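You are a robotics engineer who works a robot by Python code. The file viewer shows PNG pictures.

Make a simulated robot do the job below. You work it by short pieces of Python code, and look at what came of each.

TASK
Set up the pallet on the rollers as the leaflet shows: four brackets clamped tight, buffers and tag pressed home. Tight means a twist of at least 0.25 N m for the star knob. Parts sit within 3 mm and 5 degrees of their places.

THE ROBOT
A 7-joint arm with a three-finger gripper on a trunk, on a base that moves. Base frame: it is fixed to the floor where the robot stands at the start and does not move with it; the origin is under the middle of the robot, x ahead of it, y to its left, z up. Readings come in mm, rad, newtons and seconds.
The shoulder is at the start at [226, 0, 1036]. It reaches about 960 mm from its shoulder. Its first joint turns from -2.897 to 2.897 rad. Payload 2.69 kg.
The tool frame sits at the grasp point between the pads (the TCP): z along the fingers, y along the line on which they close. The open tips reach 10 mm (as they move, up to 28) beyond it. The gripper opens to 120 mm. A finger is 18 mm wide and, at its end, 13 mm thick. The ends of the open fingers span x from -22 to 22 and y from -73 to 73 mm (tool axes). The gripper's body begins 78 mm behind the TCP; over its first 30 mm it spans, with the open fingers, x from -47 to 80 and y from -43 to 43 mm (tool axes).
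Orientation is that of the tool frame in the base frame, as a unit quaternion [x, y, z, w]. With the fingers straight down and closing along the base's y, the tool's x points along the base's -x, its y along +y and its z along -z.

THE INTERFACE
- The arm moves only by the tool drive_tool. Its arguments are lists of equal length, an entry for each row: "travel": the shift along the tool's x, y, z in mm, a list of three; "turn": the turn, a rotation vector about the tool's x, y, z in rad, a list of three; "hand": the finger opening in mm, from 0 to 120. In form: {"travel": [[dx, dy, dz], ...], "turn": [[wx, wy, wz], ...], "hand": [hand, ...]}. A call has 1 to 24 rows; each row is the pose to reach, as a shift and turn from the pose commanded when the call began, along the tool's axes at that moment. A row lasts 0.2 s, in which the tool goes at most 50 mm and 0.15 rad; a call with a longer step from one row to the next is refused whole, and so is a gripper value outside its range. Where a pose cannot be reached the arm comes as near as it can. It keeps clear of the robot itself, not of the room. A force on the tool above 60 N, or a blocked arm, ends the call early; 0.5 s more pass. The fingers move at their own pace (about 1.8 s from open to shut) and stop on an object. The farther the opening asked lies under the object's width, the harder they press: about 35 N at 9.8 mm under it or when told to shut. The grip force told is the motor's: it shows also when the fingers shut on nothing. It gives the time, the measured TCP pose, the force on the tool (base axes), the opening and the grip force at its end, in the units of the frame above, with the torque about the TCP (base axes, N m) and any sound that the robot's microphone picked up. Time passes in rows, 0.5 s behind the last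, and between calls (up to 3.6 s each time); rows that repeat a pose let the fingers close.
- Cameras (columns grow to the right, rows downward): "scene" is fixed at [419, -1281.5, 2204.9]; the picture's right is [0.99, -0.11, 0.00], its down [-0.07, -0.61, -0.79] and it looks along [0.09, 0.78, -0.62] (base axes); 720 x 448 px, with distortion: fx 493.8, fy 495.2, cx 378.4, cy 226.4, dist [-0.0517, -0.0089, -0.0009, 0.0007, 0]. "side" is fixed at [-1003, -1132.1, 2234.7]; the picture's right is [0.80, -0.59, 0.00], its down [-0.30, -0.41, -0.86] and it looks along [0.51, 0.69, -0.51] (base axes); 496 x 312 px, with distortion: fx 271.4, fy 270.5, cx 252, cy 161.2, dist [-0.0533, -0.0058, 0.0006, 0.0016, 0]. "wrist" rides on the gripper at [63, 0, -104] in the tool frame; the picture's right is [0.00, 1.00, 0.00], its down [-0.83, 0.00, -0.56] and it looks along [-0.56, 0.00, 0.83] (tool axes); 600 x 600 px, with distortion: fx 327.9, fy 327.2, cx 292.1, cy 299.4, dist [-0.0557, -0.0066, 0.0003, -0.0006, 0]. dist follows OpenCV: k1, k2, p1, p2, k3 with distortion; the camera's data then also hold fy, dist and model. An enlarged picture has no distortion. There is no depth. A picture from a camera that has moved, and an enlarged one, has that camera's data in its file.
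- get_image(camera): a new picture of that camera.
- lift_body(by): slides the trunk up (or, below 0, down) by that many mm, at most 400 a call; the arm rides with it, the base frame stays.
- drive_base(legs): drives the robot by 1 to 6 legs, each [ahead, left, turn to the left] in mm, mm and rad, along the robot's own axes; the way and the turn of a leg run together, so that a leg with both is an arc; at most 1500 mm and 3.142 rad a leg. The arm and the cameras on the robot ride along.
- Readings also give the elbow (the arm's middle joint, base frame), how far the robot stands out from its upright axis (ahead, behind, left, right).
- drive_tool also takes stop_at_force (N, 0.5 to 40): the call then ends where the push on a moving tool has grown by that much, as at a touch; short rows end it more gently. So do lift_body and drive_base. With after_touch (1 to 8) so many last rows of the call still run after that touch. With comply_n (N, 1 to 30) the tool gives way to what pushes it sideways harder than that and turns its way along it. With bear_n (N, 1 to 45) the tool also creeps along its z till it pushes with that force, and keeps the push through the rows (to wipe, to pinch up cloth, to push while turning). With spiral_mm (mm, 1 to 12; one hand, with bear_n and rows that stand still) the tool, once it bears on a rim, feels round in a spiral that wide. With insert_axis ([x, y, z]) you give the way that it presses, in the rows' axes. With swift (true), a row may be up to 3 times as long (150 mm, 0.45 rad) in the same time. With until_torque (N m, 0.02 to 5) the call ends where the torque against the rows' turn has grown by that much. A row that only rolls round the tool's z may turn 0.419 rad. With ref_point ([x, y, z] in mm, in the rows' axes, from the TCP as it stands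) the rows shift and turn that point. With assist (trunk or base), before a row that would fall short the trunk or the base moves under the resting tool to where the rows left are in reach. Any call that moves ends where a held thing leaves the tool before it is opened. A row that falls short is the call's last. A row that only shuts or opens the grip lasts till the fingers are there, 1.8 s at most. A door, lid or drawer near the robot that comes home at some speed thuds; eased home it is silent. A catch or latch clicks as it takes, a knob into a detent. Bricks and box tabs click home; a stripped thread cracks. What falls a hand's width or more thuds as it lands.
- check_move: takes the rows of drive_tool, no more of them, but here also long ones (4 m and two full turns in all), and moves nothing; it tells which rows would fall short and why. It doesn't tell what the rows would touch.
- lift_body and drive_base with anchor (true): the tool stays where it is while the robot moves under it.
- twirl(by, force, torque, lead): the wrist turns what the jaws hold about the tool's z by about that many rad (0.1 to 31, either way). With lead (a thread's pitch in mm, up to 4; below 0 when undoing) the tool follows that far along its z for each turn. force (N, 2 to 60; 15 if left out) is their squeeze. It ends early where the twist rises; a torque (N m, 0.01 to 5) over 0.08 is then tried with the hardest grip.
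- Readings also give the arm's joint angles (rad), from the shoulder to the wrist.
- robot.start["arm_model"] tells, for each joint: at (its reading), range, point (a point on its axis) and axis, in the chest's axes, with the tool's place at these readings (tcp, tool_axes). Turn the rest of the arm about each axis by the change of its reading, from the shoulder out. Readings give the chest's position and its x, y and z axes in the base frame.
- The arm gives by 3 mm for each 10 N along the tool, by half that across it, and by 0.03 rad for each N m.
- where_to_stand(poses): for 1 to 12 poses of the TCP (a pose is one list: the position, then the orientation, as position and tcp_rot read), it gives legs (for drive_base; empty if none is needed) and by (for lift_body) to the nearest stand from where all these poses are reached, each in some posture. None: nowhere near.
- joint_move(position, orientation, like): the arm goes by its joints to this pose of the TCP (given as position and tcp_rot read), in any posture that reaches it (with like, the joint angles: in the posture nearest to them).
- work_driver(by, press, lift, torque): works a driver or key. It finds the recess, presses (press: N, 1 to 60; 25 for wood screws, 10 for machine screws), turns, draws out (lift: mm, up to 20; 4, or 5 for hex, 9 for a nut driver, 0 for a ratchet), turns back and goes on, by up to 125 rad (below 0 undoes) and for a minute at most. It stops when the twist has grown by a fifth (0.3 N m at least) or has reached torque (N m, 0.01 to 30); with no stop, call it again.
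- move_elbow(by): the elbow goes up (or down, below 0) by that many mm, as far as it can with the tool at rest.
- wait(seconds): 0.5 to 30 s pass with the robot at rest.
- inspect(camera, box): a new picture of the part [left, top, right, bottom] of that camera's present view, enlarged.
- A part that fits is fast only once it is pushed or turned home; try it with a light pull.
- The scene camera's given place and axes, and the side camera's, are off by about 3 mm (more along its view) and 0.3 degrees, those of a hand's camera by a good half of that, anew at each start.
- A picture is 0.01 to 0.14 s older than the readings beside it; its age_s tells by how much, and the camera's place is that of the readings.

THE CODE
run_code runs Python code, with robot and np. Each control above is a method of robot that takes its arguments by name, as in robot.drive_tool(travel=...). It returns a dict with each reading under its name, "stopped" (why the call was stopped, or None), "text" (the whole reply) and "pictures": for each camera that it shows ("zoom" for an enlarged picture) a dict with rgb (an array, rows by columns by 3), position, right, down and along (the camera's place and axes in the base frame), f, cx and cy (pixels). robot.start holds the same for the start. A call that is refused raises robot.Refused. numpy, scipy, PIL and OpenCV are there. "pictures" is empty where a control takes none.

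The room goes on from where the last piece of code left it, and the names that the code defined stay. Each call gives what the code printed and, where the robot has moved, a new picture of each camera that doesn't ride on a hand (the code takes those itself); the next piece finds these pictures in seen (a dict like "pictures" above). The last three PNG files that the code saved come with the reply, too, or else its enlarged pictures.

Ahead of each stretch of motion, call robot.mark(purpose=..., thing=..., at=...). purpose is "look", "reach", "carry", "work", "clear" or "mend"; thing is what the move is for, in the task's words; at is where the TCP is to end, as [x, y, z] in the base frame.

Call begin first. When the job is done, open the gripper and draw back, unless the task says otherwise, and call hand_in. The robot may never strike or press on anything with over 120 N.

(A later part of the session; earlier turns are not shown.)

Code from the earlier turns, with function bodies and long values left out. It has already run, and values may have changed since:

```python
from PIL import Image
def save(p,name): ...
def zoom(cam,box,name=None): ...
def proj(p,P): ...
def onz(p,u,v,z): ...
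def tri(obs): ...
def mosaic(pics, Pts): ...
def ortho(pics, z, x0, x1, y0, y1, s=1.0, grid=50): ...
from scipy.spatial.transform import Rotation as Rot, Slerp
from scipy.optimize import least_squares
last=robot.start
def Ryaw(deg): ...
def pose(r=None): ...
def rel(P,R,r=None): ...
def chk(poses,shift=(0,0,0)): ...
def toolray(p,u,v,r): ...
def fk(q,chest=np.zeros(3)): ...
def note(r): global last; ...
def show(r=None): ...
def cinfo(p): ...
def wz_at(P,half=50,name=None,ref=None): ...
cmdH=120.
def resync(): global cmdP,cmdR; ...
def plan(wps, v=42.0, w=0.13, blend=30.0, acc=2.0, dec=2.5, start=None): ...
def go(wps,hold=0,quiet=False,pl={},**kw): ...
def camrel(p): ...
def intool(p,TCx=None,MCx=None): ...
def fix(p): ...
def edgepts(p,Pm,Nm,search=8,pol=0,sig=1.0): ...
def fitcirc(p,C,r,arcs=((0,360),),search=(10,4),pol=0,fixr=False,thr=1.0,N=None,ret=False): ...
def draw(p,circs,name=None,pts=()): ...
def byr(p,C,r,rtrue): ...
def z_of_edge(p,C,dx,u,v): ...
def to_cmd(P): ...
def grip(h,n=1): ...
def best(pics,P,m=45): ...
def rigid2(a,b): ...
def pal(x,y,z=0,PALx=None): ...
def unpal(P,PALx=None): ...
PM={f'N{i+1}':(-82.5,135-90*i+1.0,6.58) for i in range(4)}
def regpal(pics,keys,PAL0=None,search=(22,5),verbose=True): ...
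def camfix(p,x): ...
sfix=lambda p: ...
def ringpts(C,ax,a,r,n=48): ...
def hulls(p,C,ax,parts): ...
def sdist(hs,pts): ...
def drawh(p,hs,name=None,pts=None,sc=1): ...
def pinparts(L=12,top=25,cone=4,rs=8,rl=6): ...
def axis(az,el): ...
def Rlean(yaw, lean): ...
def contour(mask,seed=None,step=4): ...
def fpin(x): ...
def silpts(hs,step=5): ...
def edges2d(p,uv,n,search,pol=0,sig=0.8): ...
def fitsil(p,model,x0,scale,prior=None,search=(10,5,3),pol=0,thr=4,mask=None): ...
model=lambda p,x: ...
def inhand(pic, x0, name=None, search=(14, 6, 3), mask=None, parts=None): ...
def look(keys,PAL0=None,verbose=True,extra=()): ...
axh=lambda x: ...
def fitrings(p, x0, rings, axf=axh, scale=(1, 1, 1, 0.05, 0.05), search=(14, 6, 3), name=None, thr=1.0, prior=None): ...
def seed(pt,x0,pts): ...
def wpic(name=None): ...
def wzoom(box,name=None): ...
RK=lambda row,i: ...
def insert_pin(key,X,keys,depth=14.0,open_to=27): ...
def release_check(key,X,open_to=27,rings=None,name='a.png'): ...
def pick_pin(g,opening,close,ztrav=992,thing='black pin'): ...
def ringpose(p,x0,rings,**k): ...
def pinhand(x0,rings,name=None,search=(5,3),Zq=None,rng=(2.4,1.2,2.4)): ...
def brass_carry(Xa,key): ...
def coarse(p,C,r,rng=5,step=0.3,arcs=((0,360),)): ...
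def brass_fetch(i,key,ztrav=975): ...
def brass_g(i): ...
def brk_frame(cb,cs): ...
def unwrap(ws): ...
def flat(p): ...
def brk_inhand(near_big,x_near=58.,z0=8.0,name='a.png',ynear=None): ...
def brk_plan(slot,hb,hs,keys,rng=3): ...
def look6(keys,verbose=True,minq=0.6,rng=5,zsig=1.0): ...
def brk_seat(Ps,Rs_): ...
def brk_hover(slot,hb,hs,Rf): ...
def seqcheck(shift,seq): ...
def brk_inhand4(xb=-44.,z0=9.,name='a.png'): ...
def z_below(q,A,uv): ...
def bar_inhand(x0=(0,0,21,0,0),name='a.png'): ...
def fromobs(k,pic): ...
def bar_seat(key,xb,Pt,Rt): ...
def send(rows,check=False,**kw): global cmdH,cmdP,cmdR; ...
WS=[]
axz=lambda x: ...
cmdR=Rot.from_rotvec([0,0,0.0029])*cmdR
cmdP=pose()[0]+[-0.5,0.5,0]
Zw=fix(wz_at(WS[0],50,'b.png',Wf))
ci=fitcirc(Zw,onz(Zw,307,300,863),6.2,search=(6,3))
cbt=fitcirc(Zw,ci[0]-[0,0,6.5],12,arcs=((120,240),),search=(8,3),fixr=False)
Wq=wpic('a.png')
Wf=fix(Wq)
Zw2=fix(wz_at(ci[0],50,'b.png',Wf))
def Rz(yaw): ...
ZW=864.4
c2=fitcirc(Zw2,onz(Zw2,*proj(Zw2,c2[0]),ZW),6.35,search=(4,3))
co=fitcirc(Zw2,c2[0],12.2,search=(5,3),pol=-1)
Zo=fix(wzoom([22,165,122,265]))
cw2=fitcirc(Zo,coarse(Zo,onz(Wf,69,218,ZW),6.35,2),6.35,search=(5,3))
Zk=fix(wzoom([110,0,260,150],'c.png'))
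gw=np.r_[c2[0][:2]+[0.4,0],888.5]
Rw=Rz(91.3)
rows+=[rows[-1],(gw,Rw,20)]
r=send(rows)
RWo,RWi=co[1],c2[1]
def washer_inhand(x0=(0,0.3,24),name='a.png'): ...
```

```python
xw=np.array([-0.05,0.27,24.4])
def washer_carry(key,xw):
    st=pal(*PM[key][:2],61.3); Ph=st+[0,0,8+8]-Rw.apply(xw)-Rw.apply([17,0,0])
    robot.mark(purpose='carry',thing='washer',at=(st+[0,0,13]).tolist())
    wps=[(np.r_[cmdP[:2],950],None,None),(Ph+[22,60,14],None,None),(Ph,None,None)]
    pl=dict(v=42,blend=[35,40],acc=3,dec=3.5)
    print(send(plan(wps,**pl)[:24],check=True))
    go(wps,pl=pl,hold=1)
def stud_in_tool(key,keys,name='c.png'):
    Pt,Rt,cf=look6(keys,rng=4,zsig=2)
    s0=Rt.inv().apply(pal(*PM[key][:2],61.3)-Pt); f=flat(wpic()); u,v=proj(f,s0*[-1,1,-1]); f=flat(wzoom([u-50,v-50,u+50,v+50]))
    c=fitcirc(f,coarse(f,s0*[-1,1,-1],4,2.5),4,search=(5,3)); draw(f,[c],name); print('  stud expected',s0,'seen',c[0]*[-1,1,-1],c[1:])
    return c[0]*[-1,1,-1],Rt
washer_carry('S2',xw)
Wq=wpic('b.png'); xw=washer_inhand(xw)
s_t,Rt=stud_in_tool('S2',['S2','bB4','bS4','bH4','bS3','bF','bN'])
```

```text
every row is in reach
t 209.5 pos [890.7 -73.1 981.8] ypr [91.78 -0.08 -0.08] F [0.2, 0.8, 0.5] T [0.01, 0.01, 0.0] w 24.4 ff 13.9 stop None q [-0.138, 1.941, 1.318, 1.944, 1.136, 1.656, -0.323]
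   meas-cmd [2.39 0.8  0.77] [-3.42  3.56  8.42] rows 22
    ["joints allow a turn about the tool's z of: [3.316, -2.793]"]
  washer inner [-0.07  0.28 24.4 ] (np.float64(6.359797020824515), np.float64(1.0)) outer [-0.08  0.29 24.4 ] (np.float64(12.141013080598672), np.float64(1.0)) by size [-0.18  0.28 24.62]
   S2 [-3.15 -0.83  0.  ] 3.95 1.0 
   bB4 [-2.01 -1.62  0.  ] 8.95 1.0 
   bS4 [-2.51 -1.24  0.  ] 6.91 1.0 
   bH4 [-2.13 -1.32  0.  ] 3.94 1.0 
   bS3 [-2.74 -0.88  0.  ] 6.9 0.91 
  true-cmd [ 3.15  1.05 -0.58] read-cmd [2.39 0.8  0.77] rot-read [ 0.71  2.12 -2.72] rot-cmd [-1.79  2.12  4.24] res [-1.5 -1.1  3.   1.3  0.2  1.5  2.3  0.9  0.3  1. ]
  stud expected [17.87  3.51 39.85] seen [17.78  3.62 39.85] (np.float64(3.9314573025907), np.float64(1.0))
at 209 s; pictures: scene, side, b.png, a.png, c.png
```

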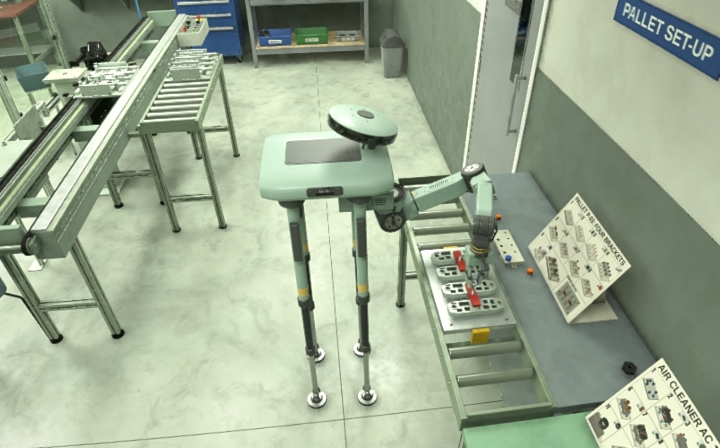

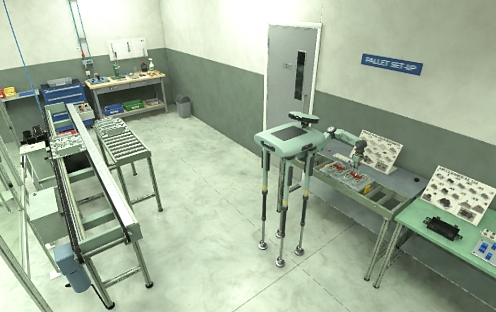

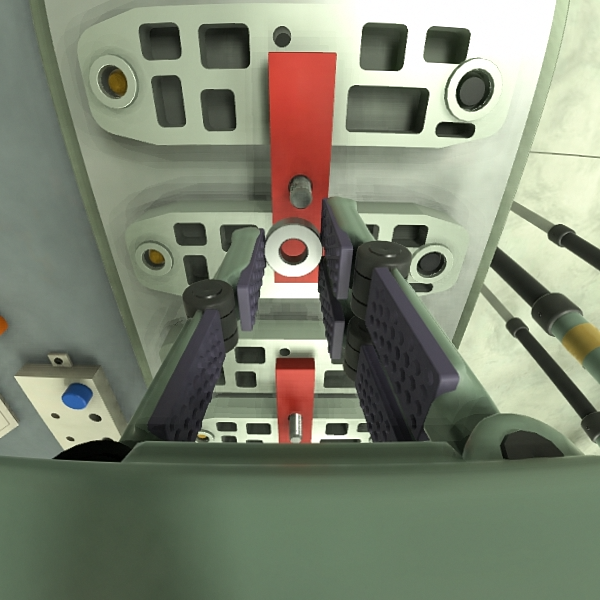

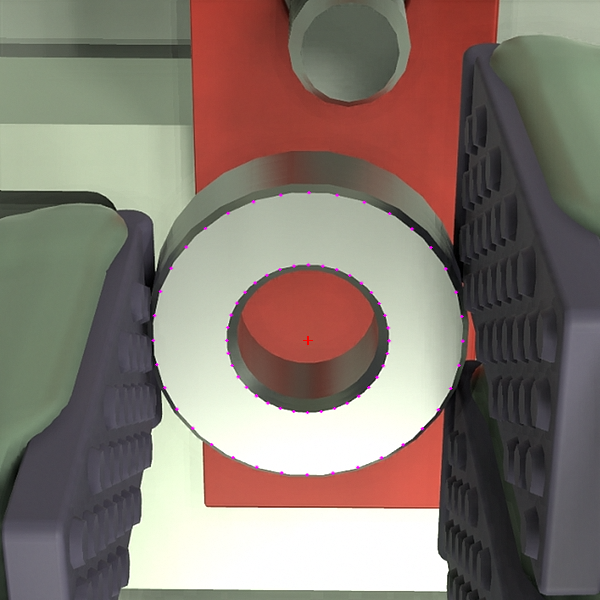

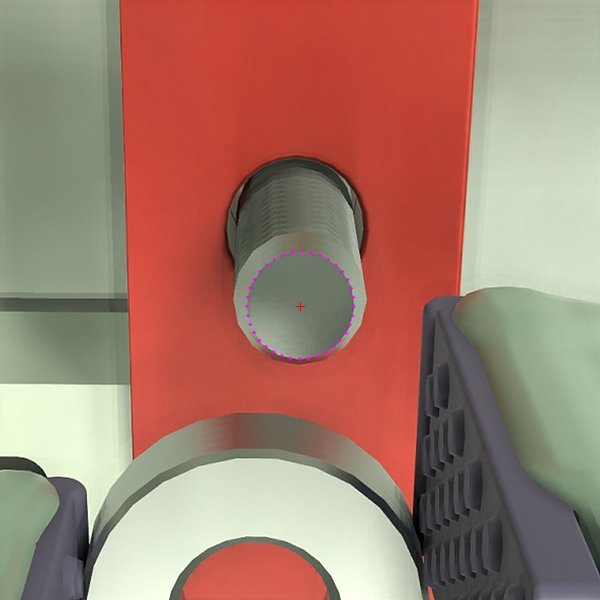

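```python
def washer_seat(s_t,Rt,xw):
    d=Rt.apply(s_t-xw-[0,0,8]); Pa=cmdP+d   # washer bottom level with the stud top
    rows=plan([(Pa+[0,0,4],None,None),(Pa+[0,0,1],None,None)],v=5,blend=2,acc=1,dec=1)+[(Pa+[0,0,z],cmdR,cmdH) for z in (-2,-6,-11,-16,-19,-19)]
    r=send(rows,stop_at_force=5); show(); return r
r=washer_seat(s_t,Rt,xw)
xw2=washer_inhand(xw)
assert not r['stopped']
robot.mark(purpose='clear',thing='washer',at=(cmdP+[0,0,40]).tolist())
grip(36)
xw3=washer_inhand(xw+[0,0,0.6],'b.png'); SZ=zoom('scene',[430,260,510,320],'c.png')
```

```text
t 212.0 pos [887.2 -91.  956.3] ypr [91.62 -0.16  0.  ] F [-0.1, 0.5, -0.1] T [-0.03, 0.0, 0.05] w 24.4 ff 12.6 stop None q [-0.082, 1.92, 1.384, 1.934, 1.182, 1.614, -0.342]
  washer inner [-0.3   0.36 24.4 ] (np.float64(6.362990397174127), np.float64(0.7)) outer [-0.3   0.36 24.4 ] (np.float64(12.141307777568741), np.float64(1.0)) by size [-0.41  0.36 24.62]
t 213.0 pos [887.2 -91.  956.2] ypr [91.62 -0.16  0.  ] F [-0.3, 0.6, 0.5] T [0.01, 0.0, -0.04] w 36.5 ff 0.1 stop None q [-0.082, 1.92, 1.384, 1.934, 1.182, 1.614, -0.342]
  washer inner [ 0.27  0.38 25.  ] (np.float64(6.211038908931225), np.float64(0.77)) outer [ 0.27  0.38 25.  ] (np.float64(11.852372769300592), np.float64(1.0)) by size [-1.32  0.4  28.32]
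at 213 s; pictures: scene, side, a.png, b.png, c.png
```

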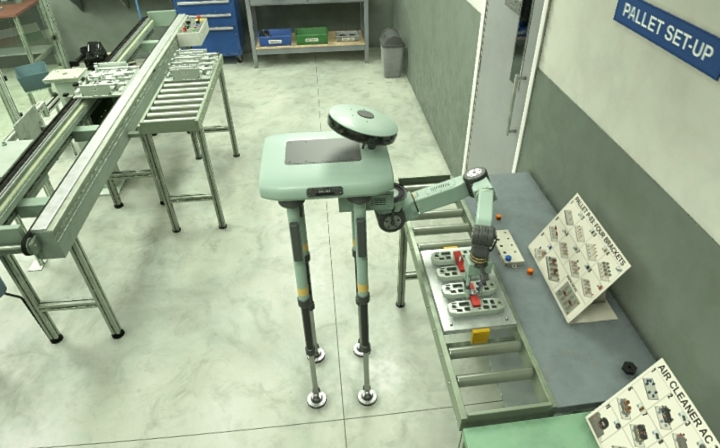

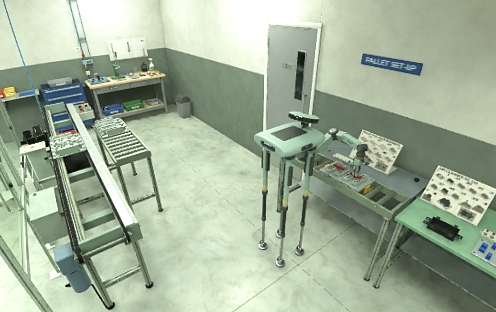

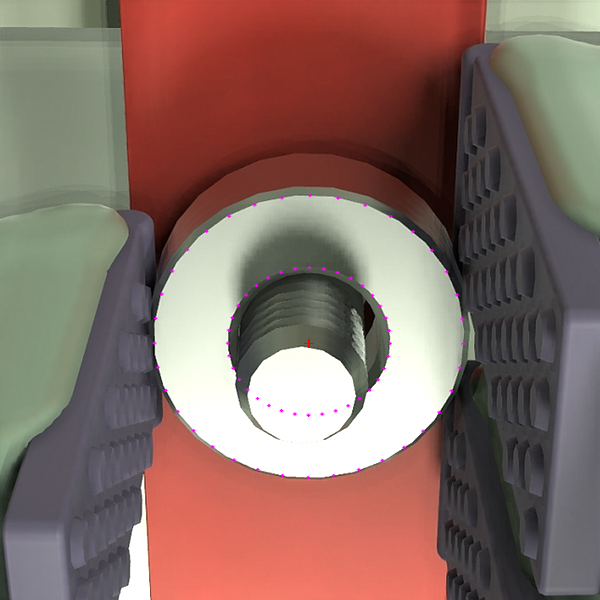

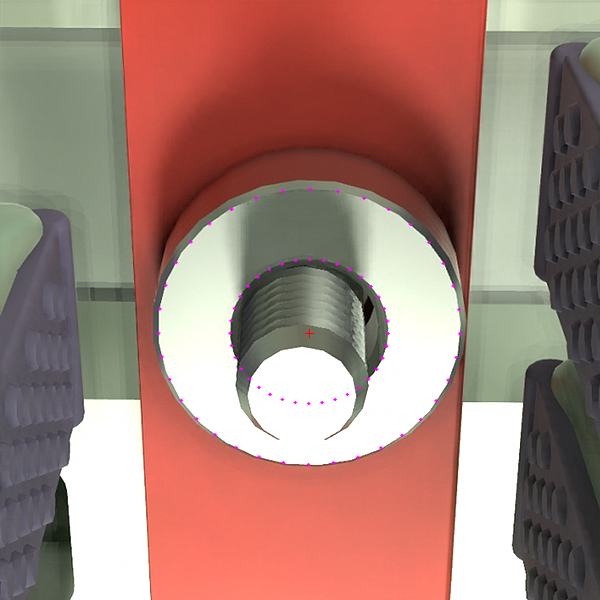

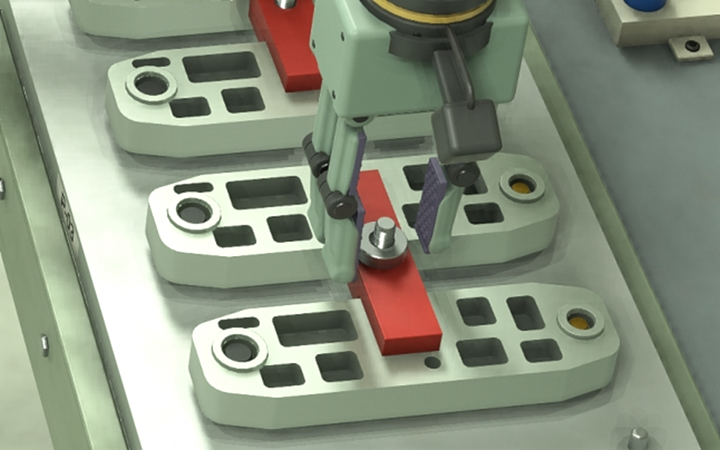

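```python
gw=np.array([1173.6,568.0,888.5])
robot.mark(purpose='reach',thing='washer',at=gw.tolist())
wps=[(np.r_[cmdP[:2],1000],None,None),(gw+[0,0,75],Rw,38),(gw,Rw,38)]
rows=plan(wps,blend=[25,45],dec=4,v=48); rows+=[rows[-1],(gw,Rw,20)]; print(len(rows),send(rows[:24],check=True))
print(np.array([r_[0] for r_ in rows[:9]]))
assert len(rows)<=24
r=send(rows); show(); print(r.get('mean force'),r['elbow'])
xw=washer_inhand((0,0.3,24.4)); Wq=wpic('b.png')
```

```text
22 every row is in reach
[[ 885.47  -91.83  971.16]
 [ 893.99  -72.34  998.77]
 [ 913.03  -28.73  996.51]
 [ 931.97   14.65  994.11]
 [ 950.91   58.03  991.71]
 [ 969.86  101.41  989.31]
 [ 988.8   144.79  986.91]
 [1007.74  188.17  984.51]
 [1026.68  231.55  982.11]]
t 218.1 pos [1172.1  570.5  888.3] ypr [91.62  0.08  0.08] F [-0.3, -0.7, 2.6] T [-0.02, 0.05, 0.0] w 24.9 ff 12.6 stop None q [-1.122, 1.702, 1.504, 1.222, 1.47, 1.677, 1.442]
[-0.05, -0.17, 2.21] [816.1, 570.7, 1080.9]
  washer inner [ 1.46  0.19 24.4 ] (np.float64(6.3586989576449575), np.float64(1.0)) outer [ 1.44  0.2  24.4 ] (np.float64(12.178876427924534), np.float64(1.0)) by size [ 1.53  0.19 24.23]
at 218 s; pictures: scene, side, a.png, b.png
```

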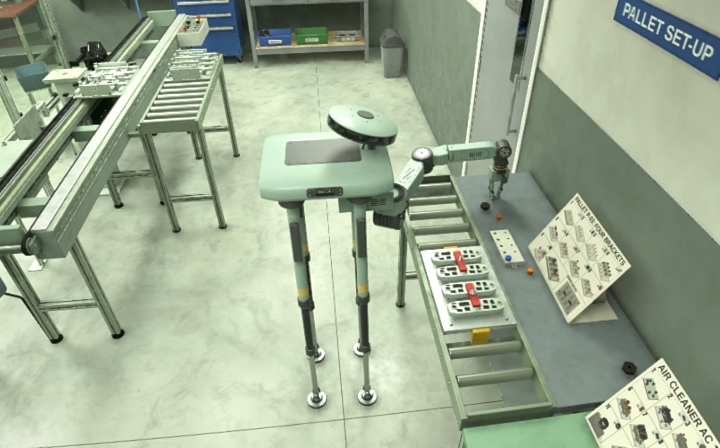

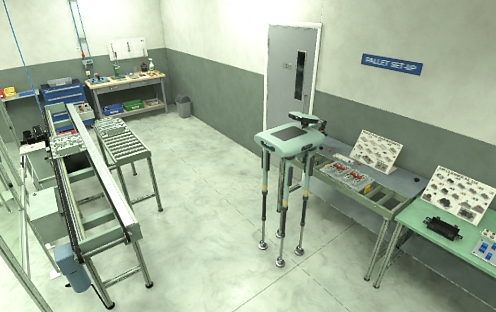

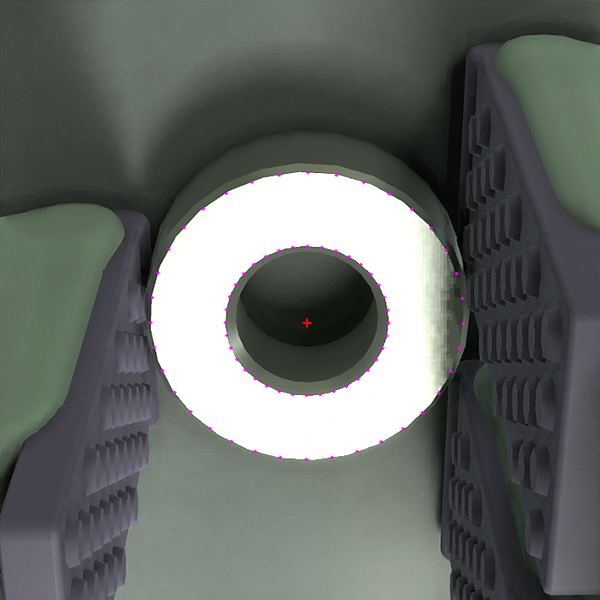

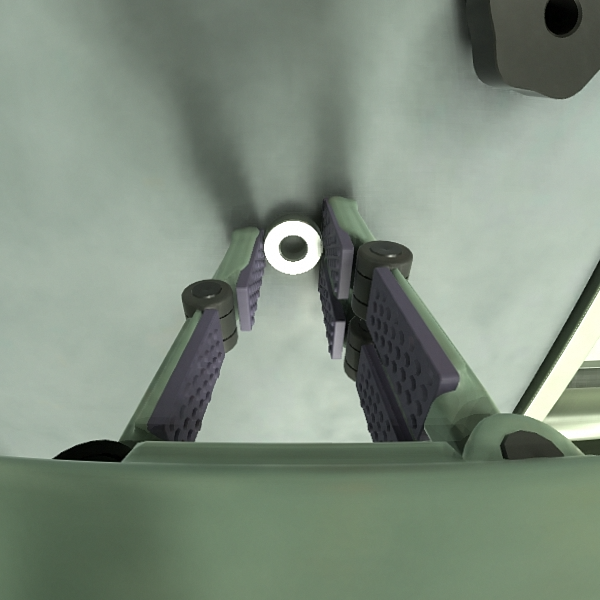

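```python
Zk2=fix(wzoom([450,0,600,150],'c.png'))
xw=np.array([1.5,0.2,24.3])
washer_carry('S1',xw)
Wq=wpic('b.png'); xw=washer_inhand(xw)
s_t,Rt=stud_in_tool('S1',['S1','bB2','bS2','bH2','bS1','bB1'],name='d.png')
```

```text
every row is in reach
t 222.2 pos [888.5 107.6 981.6] ypr [91.62  0.08  0.08] F [-0.3, 0.2, -0.5] T [0.01, 0.0, 0.01] w 24.9 ff 12.2 stop None q [-0.745, 1.93, 1.114, 2.318, 1.0, 1.634, -0.126]
   meas-cmd [ 4.47 -0.05  0.66] [-0.62  6.42  5.6 ] rows 19
    ["joints allow a turn about the tool's z of: [3.316, -2.967]"]
  washer inner [ 1.52  0.2  24.3 ] (np.float64(6.368627531763711), np.float64(1.0)) outer [ 1.51  0.21 24.3 ] (np.float64(12.160388904194853), np.float64(1.0)) by size [ 1.51  0.2  24.32]
   S1 [-3.52 -1.14  0.  ] 3.95 1.0 
   bB2 [-2.7  -0.52  0.  ] 8.95 1.0 
   bS2 [-3.02 -0.07  0.  ] 6.91 1.0 
   bH2 [-2.7  -0.17  0.  ] 3.94 1.0 
   bS1 [-4.67 -0.91  0.  ] 6.96 0.99 
   bB1 [-4.56 -1.68  0.  ] 8.95 1.0 
  true-cmd [3.67 0.77 1.05] read-cmd [ 4.47 -0.05  0.66] rot-read [-1.13  0.21 -6.05] rot-cmd [-3.22  2.83  0.66] res [-0.3  1.1  0.8 -2.6  2.4 -0.4  1.8 -1.6 -1.   0.4 -3.5 -0.2]
  stud expected [19.09  3.86 41.41] seen [19.19  3.87 41.41] (np.float64(3.974165612641882), np.float64(1.0))
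at 222 s; pictures: scene, side, b.png, a.png, d.png
```

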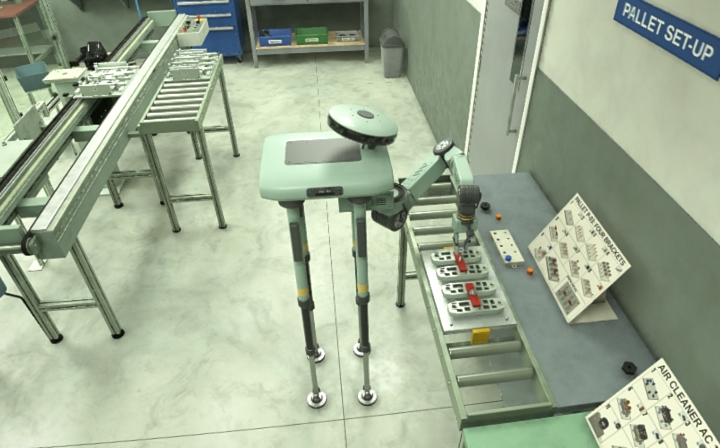

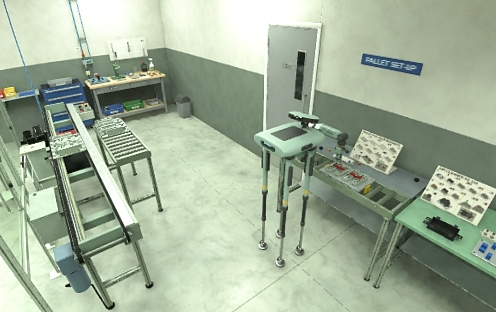

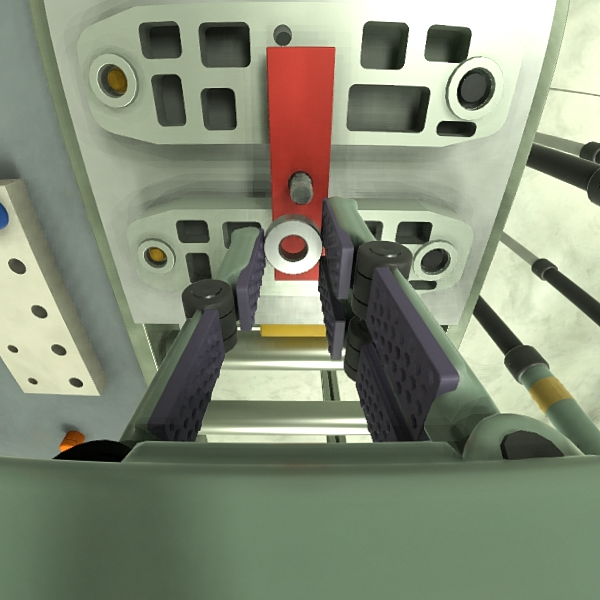

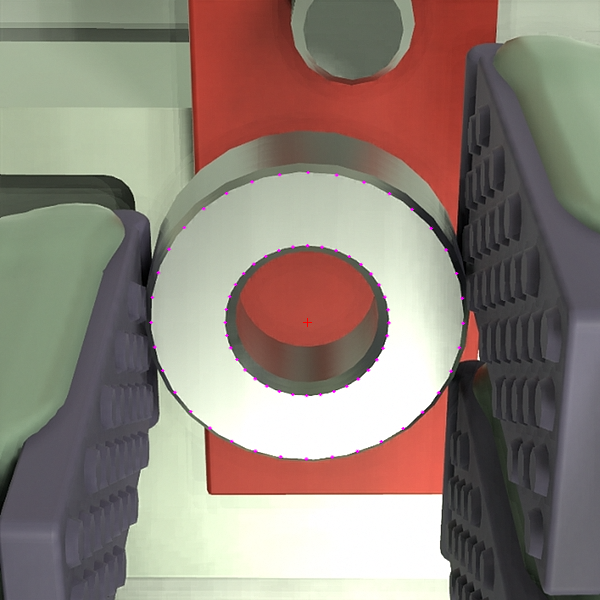

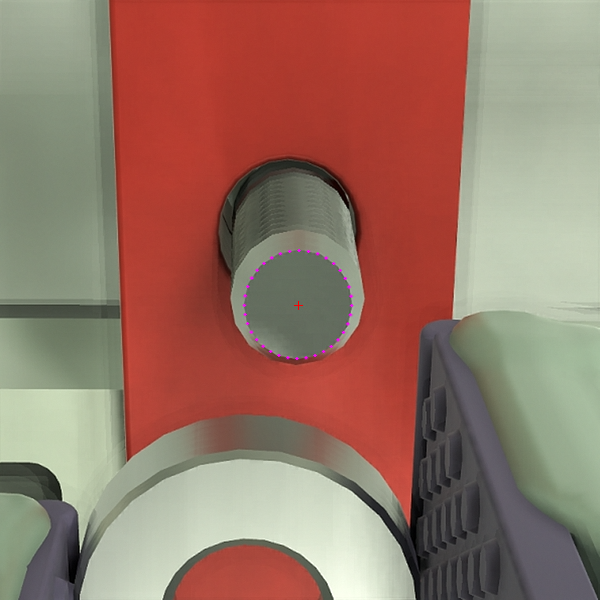

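```python
r=washer_seat(s_t-[0,0.6,0],Rt,xw)
assert not r['stopped']
robot.mark(purpose='clear',thing='washer',at=(cmdP+[0,0,40]).tolist())
grip(36)
xw3=washer_inhand(xw+[0,0,1.0],'b.png'); SZ=zoom('scene',[420,230,500,290],'c.png')
SK=zoom('scene',[468,194,504,218],'a.png')
```

```text
t 224.8 pos [884.3  89.8 954.2] ypr [91.62 -0.08 -0.08] F [2.0, 0.5, 0.1] T [0.0, -0.06, -0.02] w 24.6 ff 11.1 stop None q [-0.686, 1.934, 1.196, 2.344, 1.058, 1.569, -0.176]
t 225.6 pos [884.1  89.8 954.2] ypr [91.62 -0.08 -0.08] F [0.3, 0.2, -0.3] T [-0.02, 0.0, 0.01] w 35.4 ff 0.1 stop None q [-0.686, 1.934, 1.196, 2.344, 1.058, 1.567, -0.176]
  washer inner [ 1.54 -0.08 25.3 ] (np.float64(6.313514354594175), np.float64(0.73)) outer [ 1.52 -0.06 25.3 ] (np.float64(12.062924328386186), np.float64(1.0)) by size [ 1.05 -0.07 26.35]
at 226 s; pictures: scene, side, b.png, c.png, a.png
```

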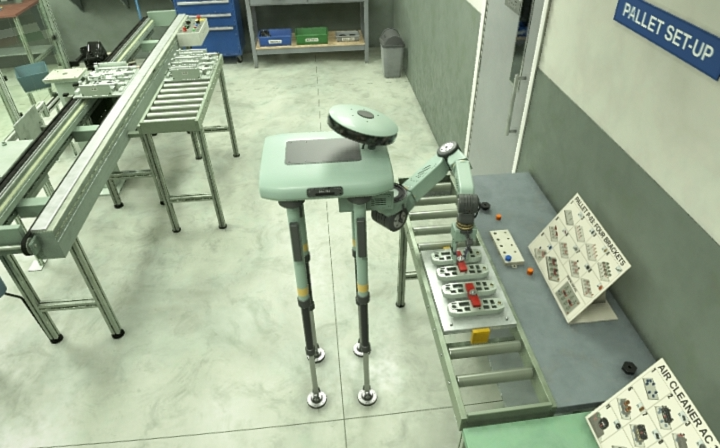

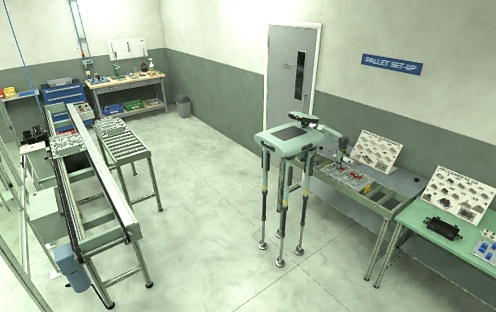

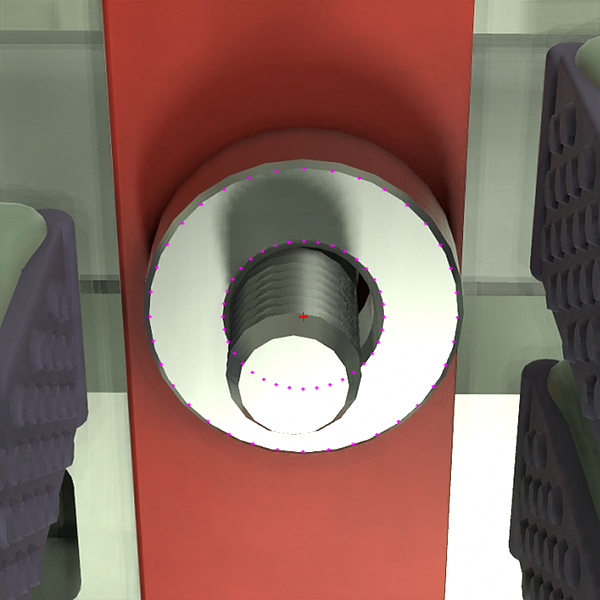

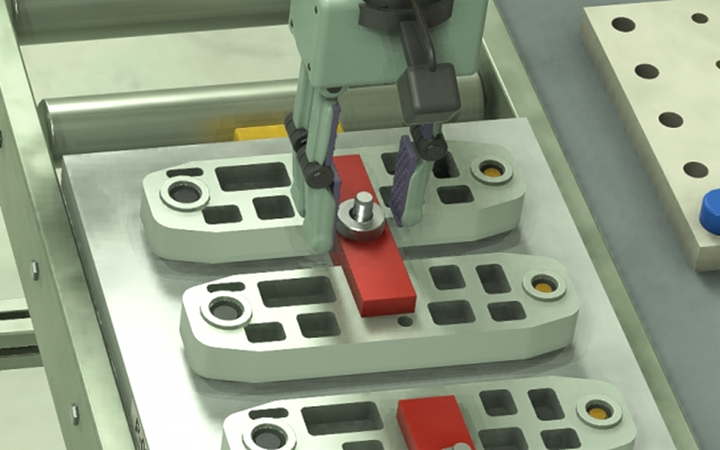

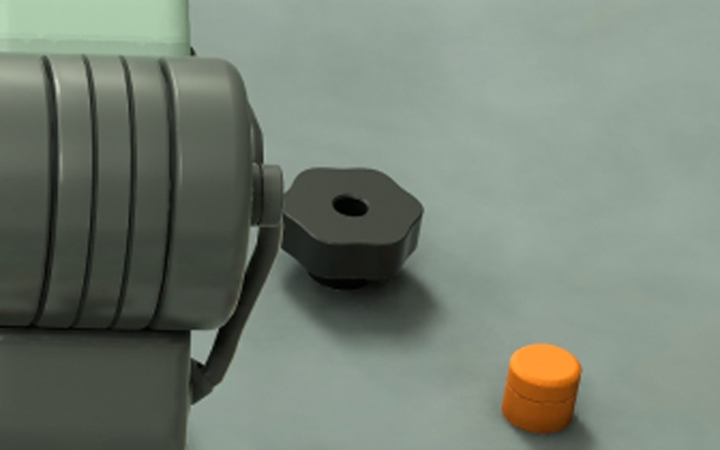

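```python
def bright(p,g=2.5):
    q=dict(p); q['rgb']=np.clip(p['rgb'].astype(float)*g,0,255).astype(np.uint8); return q
SKf=sfix(SK)
ims=[]
for z in (884,):
    for p in (Zk,Zk2,SKf):
        ims.append(ortho([bright(p,2)],z,1060,1140,445,525,6,grid=10))
Image.fromarray(np.hstack(ims)).save('a.png')
for z in (880,884,888):
    c=fitcirc(Zk2,coarse(Zk2,onz(Zk2,*proj(Zk2,[1100,484,884]),z),5.5,8),5.5,search=(6,3)); 
    c1=fitcirc(Zk,coarse(Zk,onz(Zk,296,-10,z),6,3,arcs=((20,160),)),6,arcs=((10,170),),search=(6,3))
    print(z,c,c1,onz(SKf,350,205.5,z))
```

```text
880 (array([1101.23,  482.86,  880.  ]), np.float64(5.545867005311747), np.float64(1.0)) (array([1103.49,  484.94,  880.  ]), np.float64(5.55034891295327), np.float64(1.0)) [1103.49  490.44  880.  ]
884 (array([1103.94,  483.74,  884.  ]), np.float64(5.343835287407745), np.float64(1.0)) (array([1102.16,  485.26,  884.  ]), np.float64(5.849124061788883), np.float64(0.98)) [1101.42  485.06  884.  ]
888 (array([1106.01,  484.73,  888.  ]), np.float64(5.706614699270885), np.float64(0.86)) (array([1101.12,  486.03,  888.  ]), np.float64(5.670931472125867), np.float64(0.98)) [1099.35  479.69  888.  ]
at 226 s; pictures: a.png
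```

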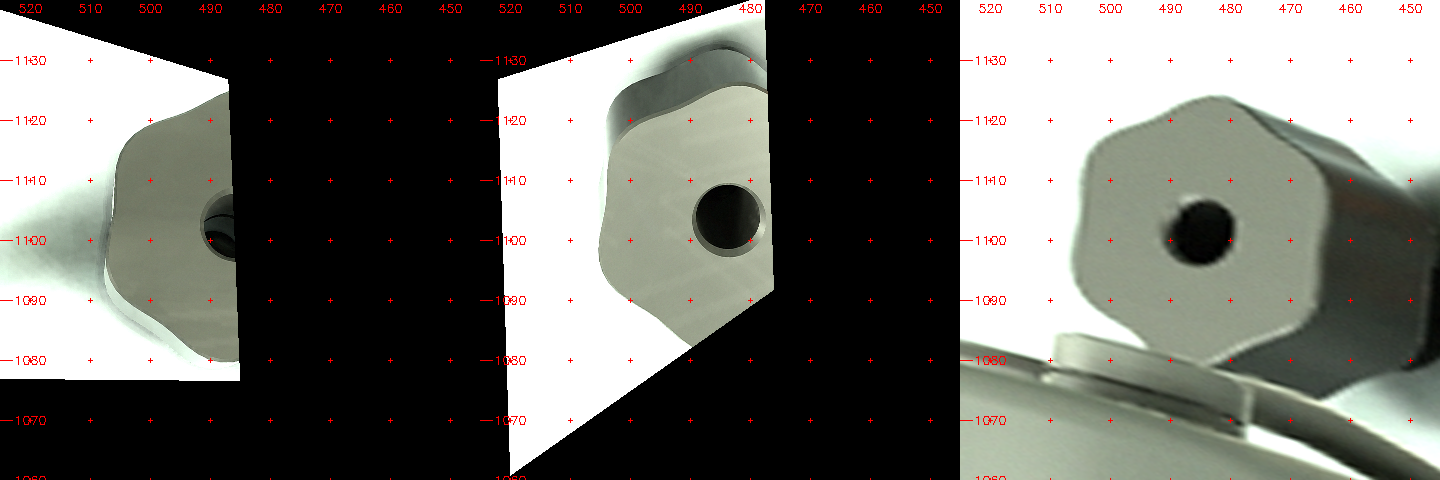

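```python
VIEWS=[]; PM0={k:tuple(v) for k,v in PM.items()}
def feat(k,br):
    m=PM0[k]
    if k[0]=='b' and k[1] in 'BSH':
        i=int(k[2])-1; du,dv,dt=br[3*i:3*i+3]
        return pal(m[0]+du,m[1]+dv+dt*m[0]/82.5,m[3]+br[12 if k[1]!='H' else 13])
    return pal(m[0],m[1],m[3] if len(m)>3 else 0)
BRO=np.zeros(14)
def camc(p,T,x):
    q=dict(p); Rr=Rot.from_rotvec(x[3:]); q['position']=T+x[:3]+Rr.apply(np.array(p['position'])-T)
    for k in ('right','down','along'): q[k]=Rr.apply(p[k])
    q['Rt']=Rr*p['Rt']; return q
def lookB(keys,rng=5,minq=0.75,verbose=True,off=(0,0,0)):
    global BRO
    Wf=fix(wpic()); obs=[]
    for k in keys:
        m=PM0[k]; P=feat(k,BRO)-np.array(off); u,v=proj(Wf,P)
        if not(10<u<590 and 10<v<436): continue
        u=np.clip(u,50,550); v=np.clip(v,50,550); p=fix(wzoom([u-50,v-50,u+50,v+50]))
        try: c=fitcirc(p,coarse(p,P,m[2]-0.1,rng),m[2]-0.1,search=(5,3))
        except Exception as e: continue
        good=c[2]>minq and abs(c[1]-m[2])<0.3
        if verbose: print('  ',k,c[0]-P-np.array(off),round(c[1],2),c[2],'' if good else 'skip')
        if good: obs.append((k,{a:b for a,b in p.items() if a!='rgb'},proj(p,c[0])))
    VIEWS.append(dict(T=cmdP.copy(),obs=obs,x=np.zeros(6),rd=pose()[0]-cmdP))
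    def f(y):
        br=y[:14]; out=[br[:12]/np.tile([0.8,0.8,0.6],4),br[12:]/0.5]
        for j,V in enumerate(VIEWS):
            x=y[14+6*j:20+6*j]*[1,1,1,.001,.001,.001]
            out+=[(x[:3]-V['rd'])/1.3,x[3:5]/0.0012,[(x[5]+0.003)/0.002]]+[(proj(camc(p,V['T'],x),feat(k,br))-uv)/1.2 for k,p,uv in V['obs']]
        return np.concatenate(out)
    s=least_squares(f,np.r_[BRO,np.concatenate([V['x']/[1,1,1,.001,.001,.001] for V in VIEWS])],loss='soft_l1',f_scale=2)
    BRO=s.x[:14]
    for j,V in enumerate(VIEWS): V['x']=s.x[14+6*j:20+6*j]*[1,1,1,.001,.001,.001]
    x=VIEWS[-1]['x']; T=cmdP.copy(); Rt=Rot.from_rotvec(x[3:])*Wf['Rt']
    print('  true-cmd',x[:3],'read-cmd',VIEWS[-1]['rd'],'rot-cmd',(Rt*cmdR.inv()).as_rotvec()*1000,'res',np.round(s.fun[-2*len(obs):]*1.2,1))
    if verbose: print('  brackets',BRO)
    return T+x[:3],Rt,(lambda p:camc(fix(p),T,x))
ALLF=['S1','S2','T','bF','bN']+[f'b{a}{i}' for i in (1,2,3,4) for a in 'BSH']
Wq=wpic('a.png')
Pt,Rt,cf=lookB(ALLF,off=(3,0.5,1))
```

```text
S1 [-2.03 -0.96 -1.  ] 3.98 1.0 
   T [ 0.12  4.17 -1.  ] 5.54 0.39 skip
   bB1 [-3.   -1.04 -1.  ] 9.24 0.57 skip
   bS1 [-2.88 -0.85 -1.  ] 6.93 0.92 
   bH1 [-5.43 -4.11 -1.  ] 3.71 0.23 skip
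   bB2 [-1.45 -0.41 -1.  ] 8.96 1.0 
   bS2 [-1.39 -0.27 -1.  ] 6.9 1.0 
   bH2 [-1.3  -0.23 -1.  ] 3.96 1.0 
  true-cmd [2.04 0.9  1.12] read-cmd [ 2.7  -0.1   1.35] rot-cmd [-1.44  0.05  1.03] res [ 0.1  0.1 -0.1  0.1 -0.5  0.4  0.1  0.7  0.4 -1.2]
  brackets [-0.67 -0.14 -0.08  0.52  0.57 -0.2  -0.    0.   -0.   -0.   -0.   -0.    0.15  0.04]
at 226 s; pictures: a.png
```

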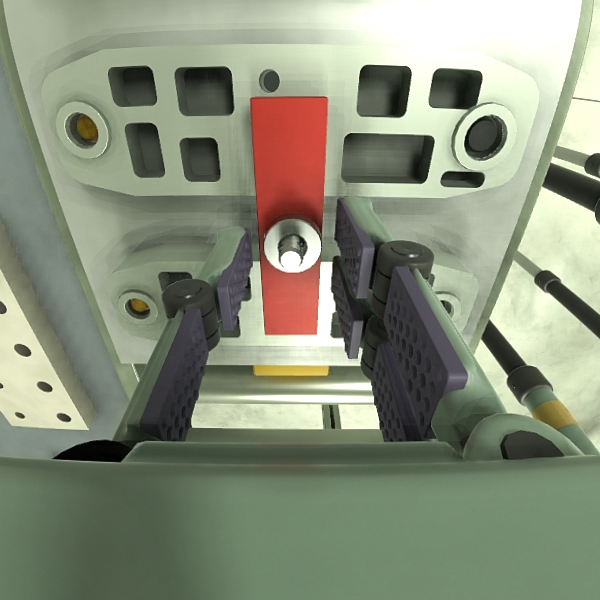

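```python
gk=np.array([1102.7,484.3,901.3]); Rk=Rz(174)
robot.mark(purpose='reach',thing='star knob',at=gk.tolist())
wps=[(np.r_[cmdP[:2],998],None,None),(gk+[0,0,70],Rk,58),(gk,Rk,58)]
rows=plan(wps,blend=[24,38],dec=4,v=44,w=0.14); rows+=[rows[-1],(gk,Rk,35)]; print(len(rows),send(rows[:24],check=True))
assert len(rows)<=24
r=send(rows); show(); print(r.get('mean force'),r['elbow'])
Wq=wpic('b.png'); Zq=wzoom([222,180,362,320]); save(bright(Zq,1.8),'a.png')
```

```text
18 every row is in reach
t 230.1 pos [1103.2  485.7  901. ] ypr [174.16   0.23   0.01] F [0.9, -0.1, 1.1] T [0.0, -0.03, 0.0] w 45.3 ff 32.0 stop None q [-1.286, 1.756, 1.471, 1.679, 1.374, 1.651, -0.3]
[0.13, -0.22, 0.57] [758.4, 594.3, 1103.5]
at 230 s; pictures: scene, side, b.png, a.png
```

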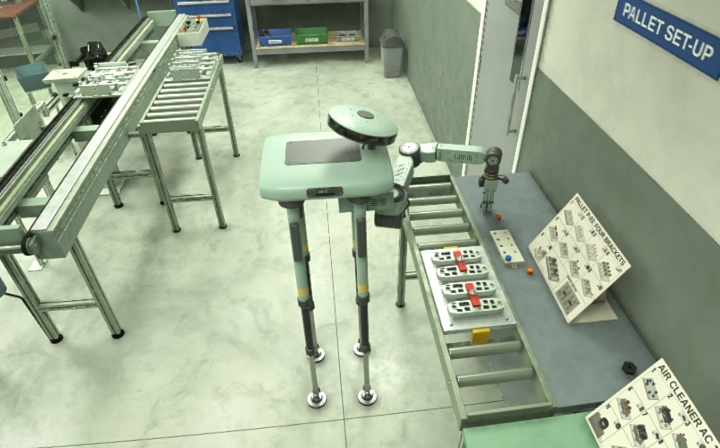

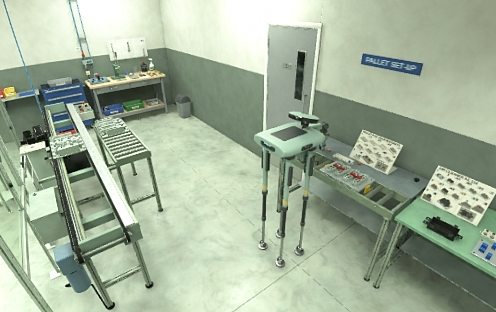

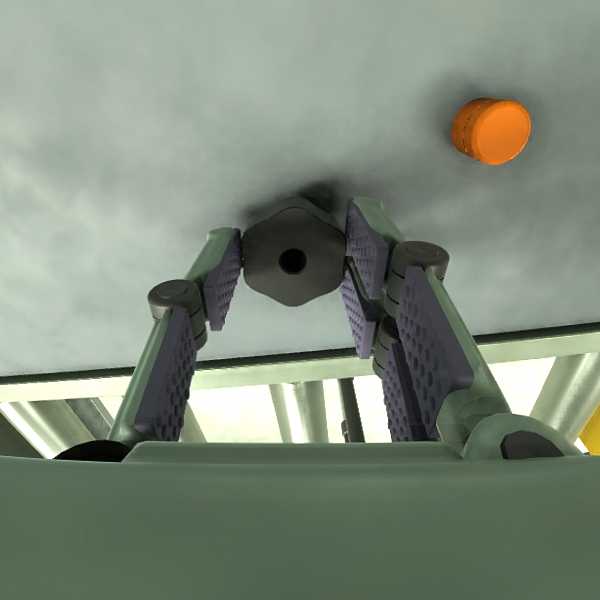

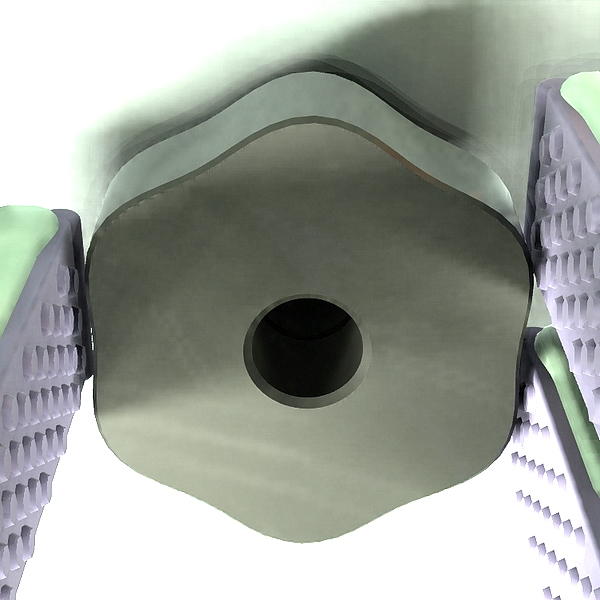

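```python
def knob_inhand(x0=(0,0.2,18.6),name='a.png',rc=6.1):
    f=flat(bright(wzoom([222,190,362,330]),1.6)); P=np.array(x0,float)*[-1,1,-1]
    c=fitcirc(f,coarse(f,P,rc,2.5,step=0.15,arcs=((-80,80),)),rc,search=(3,2),arcs=((-100,100),))
    ci=fitcirc(f,c[0]-[0,0,0.7],rc-0.7,search=(3,2))
    # outline of the top face on the side away from the camera, and the chamfer's top edge on the near side
    th=np.radians(np.r_[np.arange(-50,51,3.)]); U=np.stack([np.cos(th),np.sin(th),0*th],1)
    e=edgepts(f,c[0]+21.3*U,U,28,1); Q=np.array([onz(f,u,v,P[2]) for u,v,_ in e]); rr=np.linalg.norm((Q-c[0])[:,:2],axis=1); ta=np.arctan2(*(Q-c[0])[:,1::-1].T)
    s=least_squares(lambda x:x[0]+x[1]*np.cos(6*(ta-x[2]))-rr,[21.5,1.3,0],loss='soft_l1',f_scale=0.2)
    print('  knob hole',c[0]*[-1,1,-1],c[1:],'bore',ci[0]*[-1,1,-1],ci[1:],'lobes',s.x[0]+abs(s.x[1]),s.x[0]-abs(s.x[1]),np.degrees(s.x[2]))
    draw(f,[c,ci],name,Q); return c[0]*[-1,1,-1]
xk=knob_inhand()
Zbuf1=fix(wzoom([440,80,540,180],'b.png'))
Rk2=Rz(248); st=pal(*PM['S1'][:2],61.3); Ph=st+[0,0,26+7]-Rk2.apply(xk)-[2,0.9,1]
wps=[(np.r_[cmdP[:2],965],None,41),(Ph+[20,40,10],Rk2,None),(Ph,Rk2,None)]
pl=dict(v=36,w=0.14,blend=[35,30],acc=3,dec=3.5)
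rows=plan(wps,**pl); print(Ph,len(rows),send(rows[:24],check=True))
print(send([rows[5],rows[10],(Ph,Rk2,41)]+[(Ph-[0,0,10],Rz(248-a),41) for a in range(0,341,20)],check=True))
```

```text
knob hole [-1.66  0.38 18.6 ] (np.float64(6.242888894239076), np.float64(1.0)) bore [-1.62  0.37 19.3 ] (np.float64(5.418637312934366), np.float64(1.0)) lobes 22.713384755452225 20.495508377880903 -1.3276959483633928
[882.55  89.94 991.2 ] 18 every row is in reach
every row is in reach
at 230 s; pictures: scene, side, a.png, b.png
```

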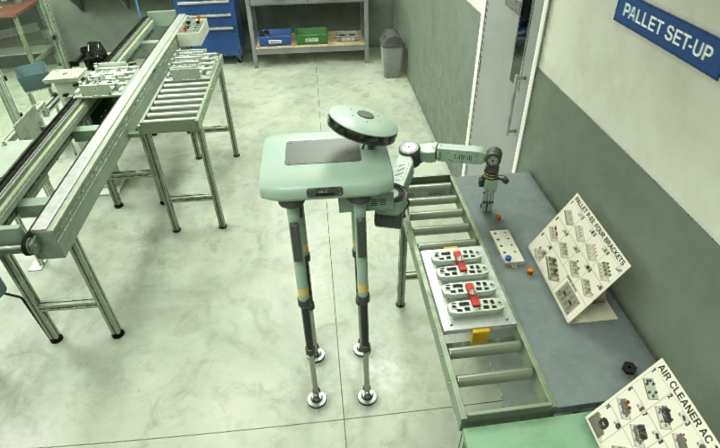

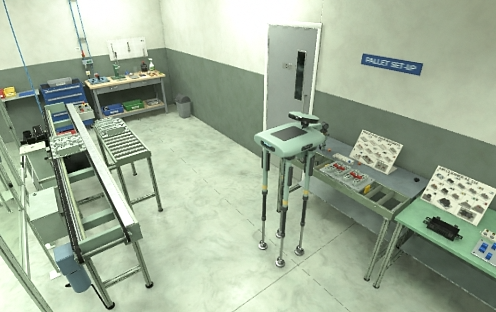

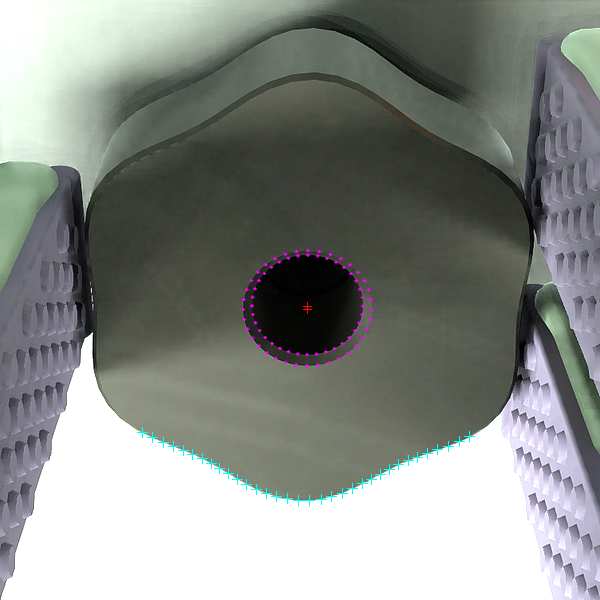

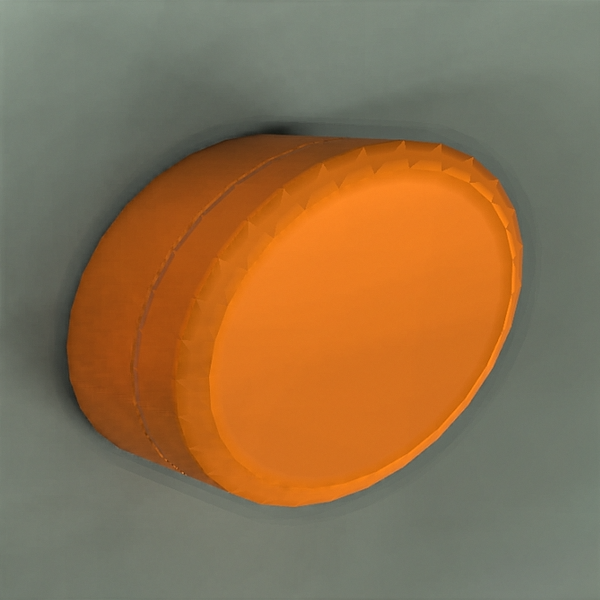

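```python
robot.mark(purpose='carry',thing='star knob',at=(Ph-[0,0,8]).tolist())
go(wps,pl=pl,hold=1); print(last['elbow'])
Wq=wpic('b.png'); xk=knob_inhand(xk,rc=6.24)
Pt,Rt,cf=lookB(['S2','T','bB1','bS1','bH1','bB2','bS2'],off=(2,1,1),rng=4)
print('stud in tool',Rt.inv().apply(pal(*PM['S1'][:2],61.3)-Pt))
```

```text
t 234.2 pos [886.6  87.7 991.4] ypr [-111.51    0.12   -0.22] F [-0.1, -0.2, 0.0] T [0.01, 0.02, -0.02] w 45.3 ff 11.9 stop None q [-0.71, 2.007, 1.129, 2.281, 0.96, 1.587, -2.862]
   meas-cmd [ 4.05 -2.24  0.2 ] [-5.91  7.19  8.58] rows 19
    ["joints allow a turn about the tool's z of: [6.109, -0.175]"]
[890.3, 450.0, 1198.5]
  knob hole [-1.62  0.4  18.6 ] (np.float64(6.239528934804354), np.float64(1.0)) bore [-1.31  0.42 19.3 ] (np.float64(5.599111260515844), np.float64(0.82)) lobes 23.23752871857614 21.114260486204135 -6.596136794344172
   S2 [-2.04 -2.31 -1.  ] 3.99 0.93 
   T [-3.4  -0.93 -1.  ] 5.56 1.0 
   bB1 [-3.47 -1.24 -1.  ] 9.0 1.0 
   bS1 [-2.75 -0.11 -1.  ] 6.97 1.0 
   bH1 [ 1.6  -1.84 -1.  ] 4.09 0.29 skip
   bB2 [-0.29 -4.86 -1.  ] 8.57 0.4 skip
   bS2 [-2.06 -0.47 -1.  ] 6.96 0.99 
  true-cmd [2.7  0.68 0.1 ] read-cmd [ 4.05 -2.24  0.2 ] rot-cmd [-0.6   6.63  5.15] res [ 0.3 -0.2 -0.6 -0.3  0.4 -0.3 -0.   0.2 -0.2  0.4]
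  brackets [-0.78 -0.03  0.1   0.64  0.68 -0.02 -0.    0.   -0.   -0.   -0.   -0.    0.03  0.05]
stud in tool [-1.68 -0.19 50.7 ]
at 234 s; pictures: scene, side, b.png, a.png
```

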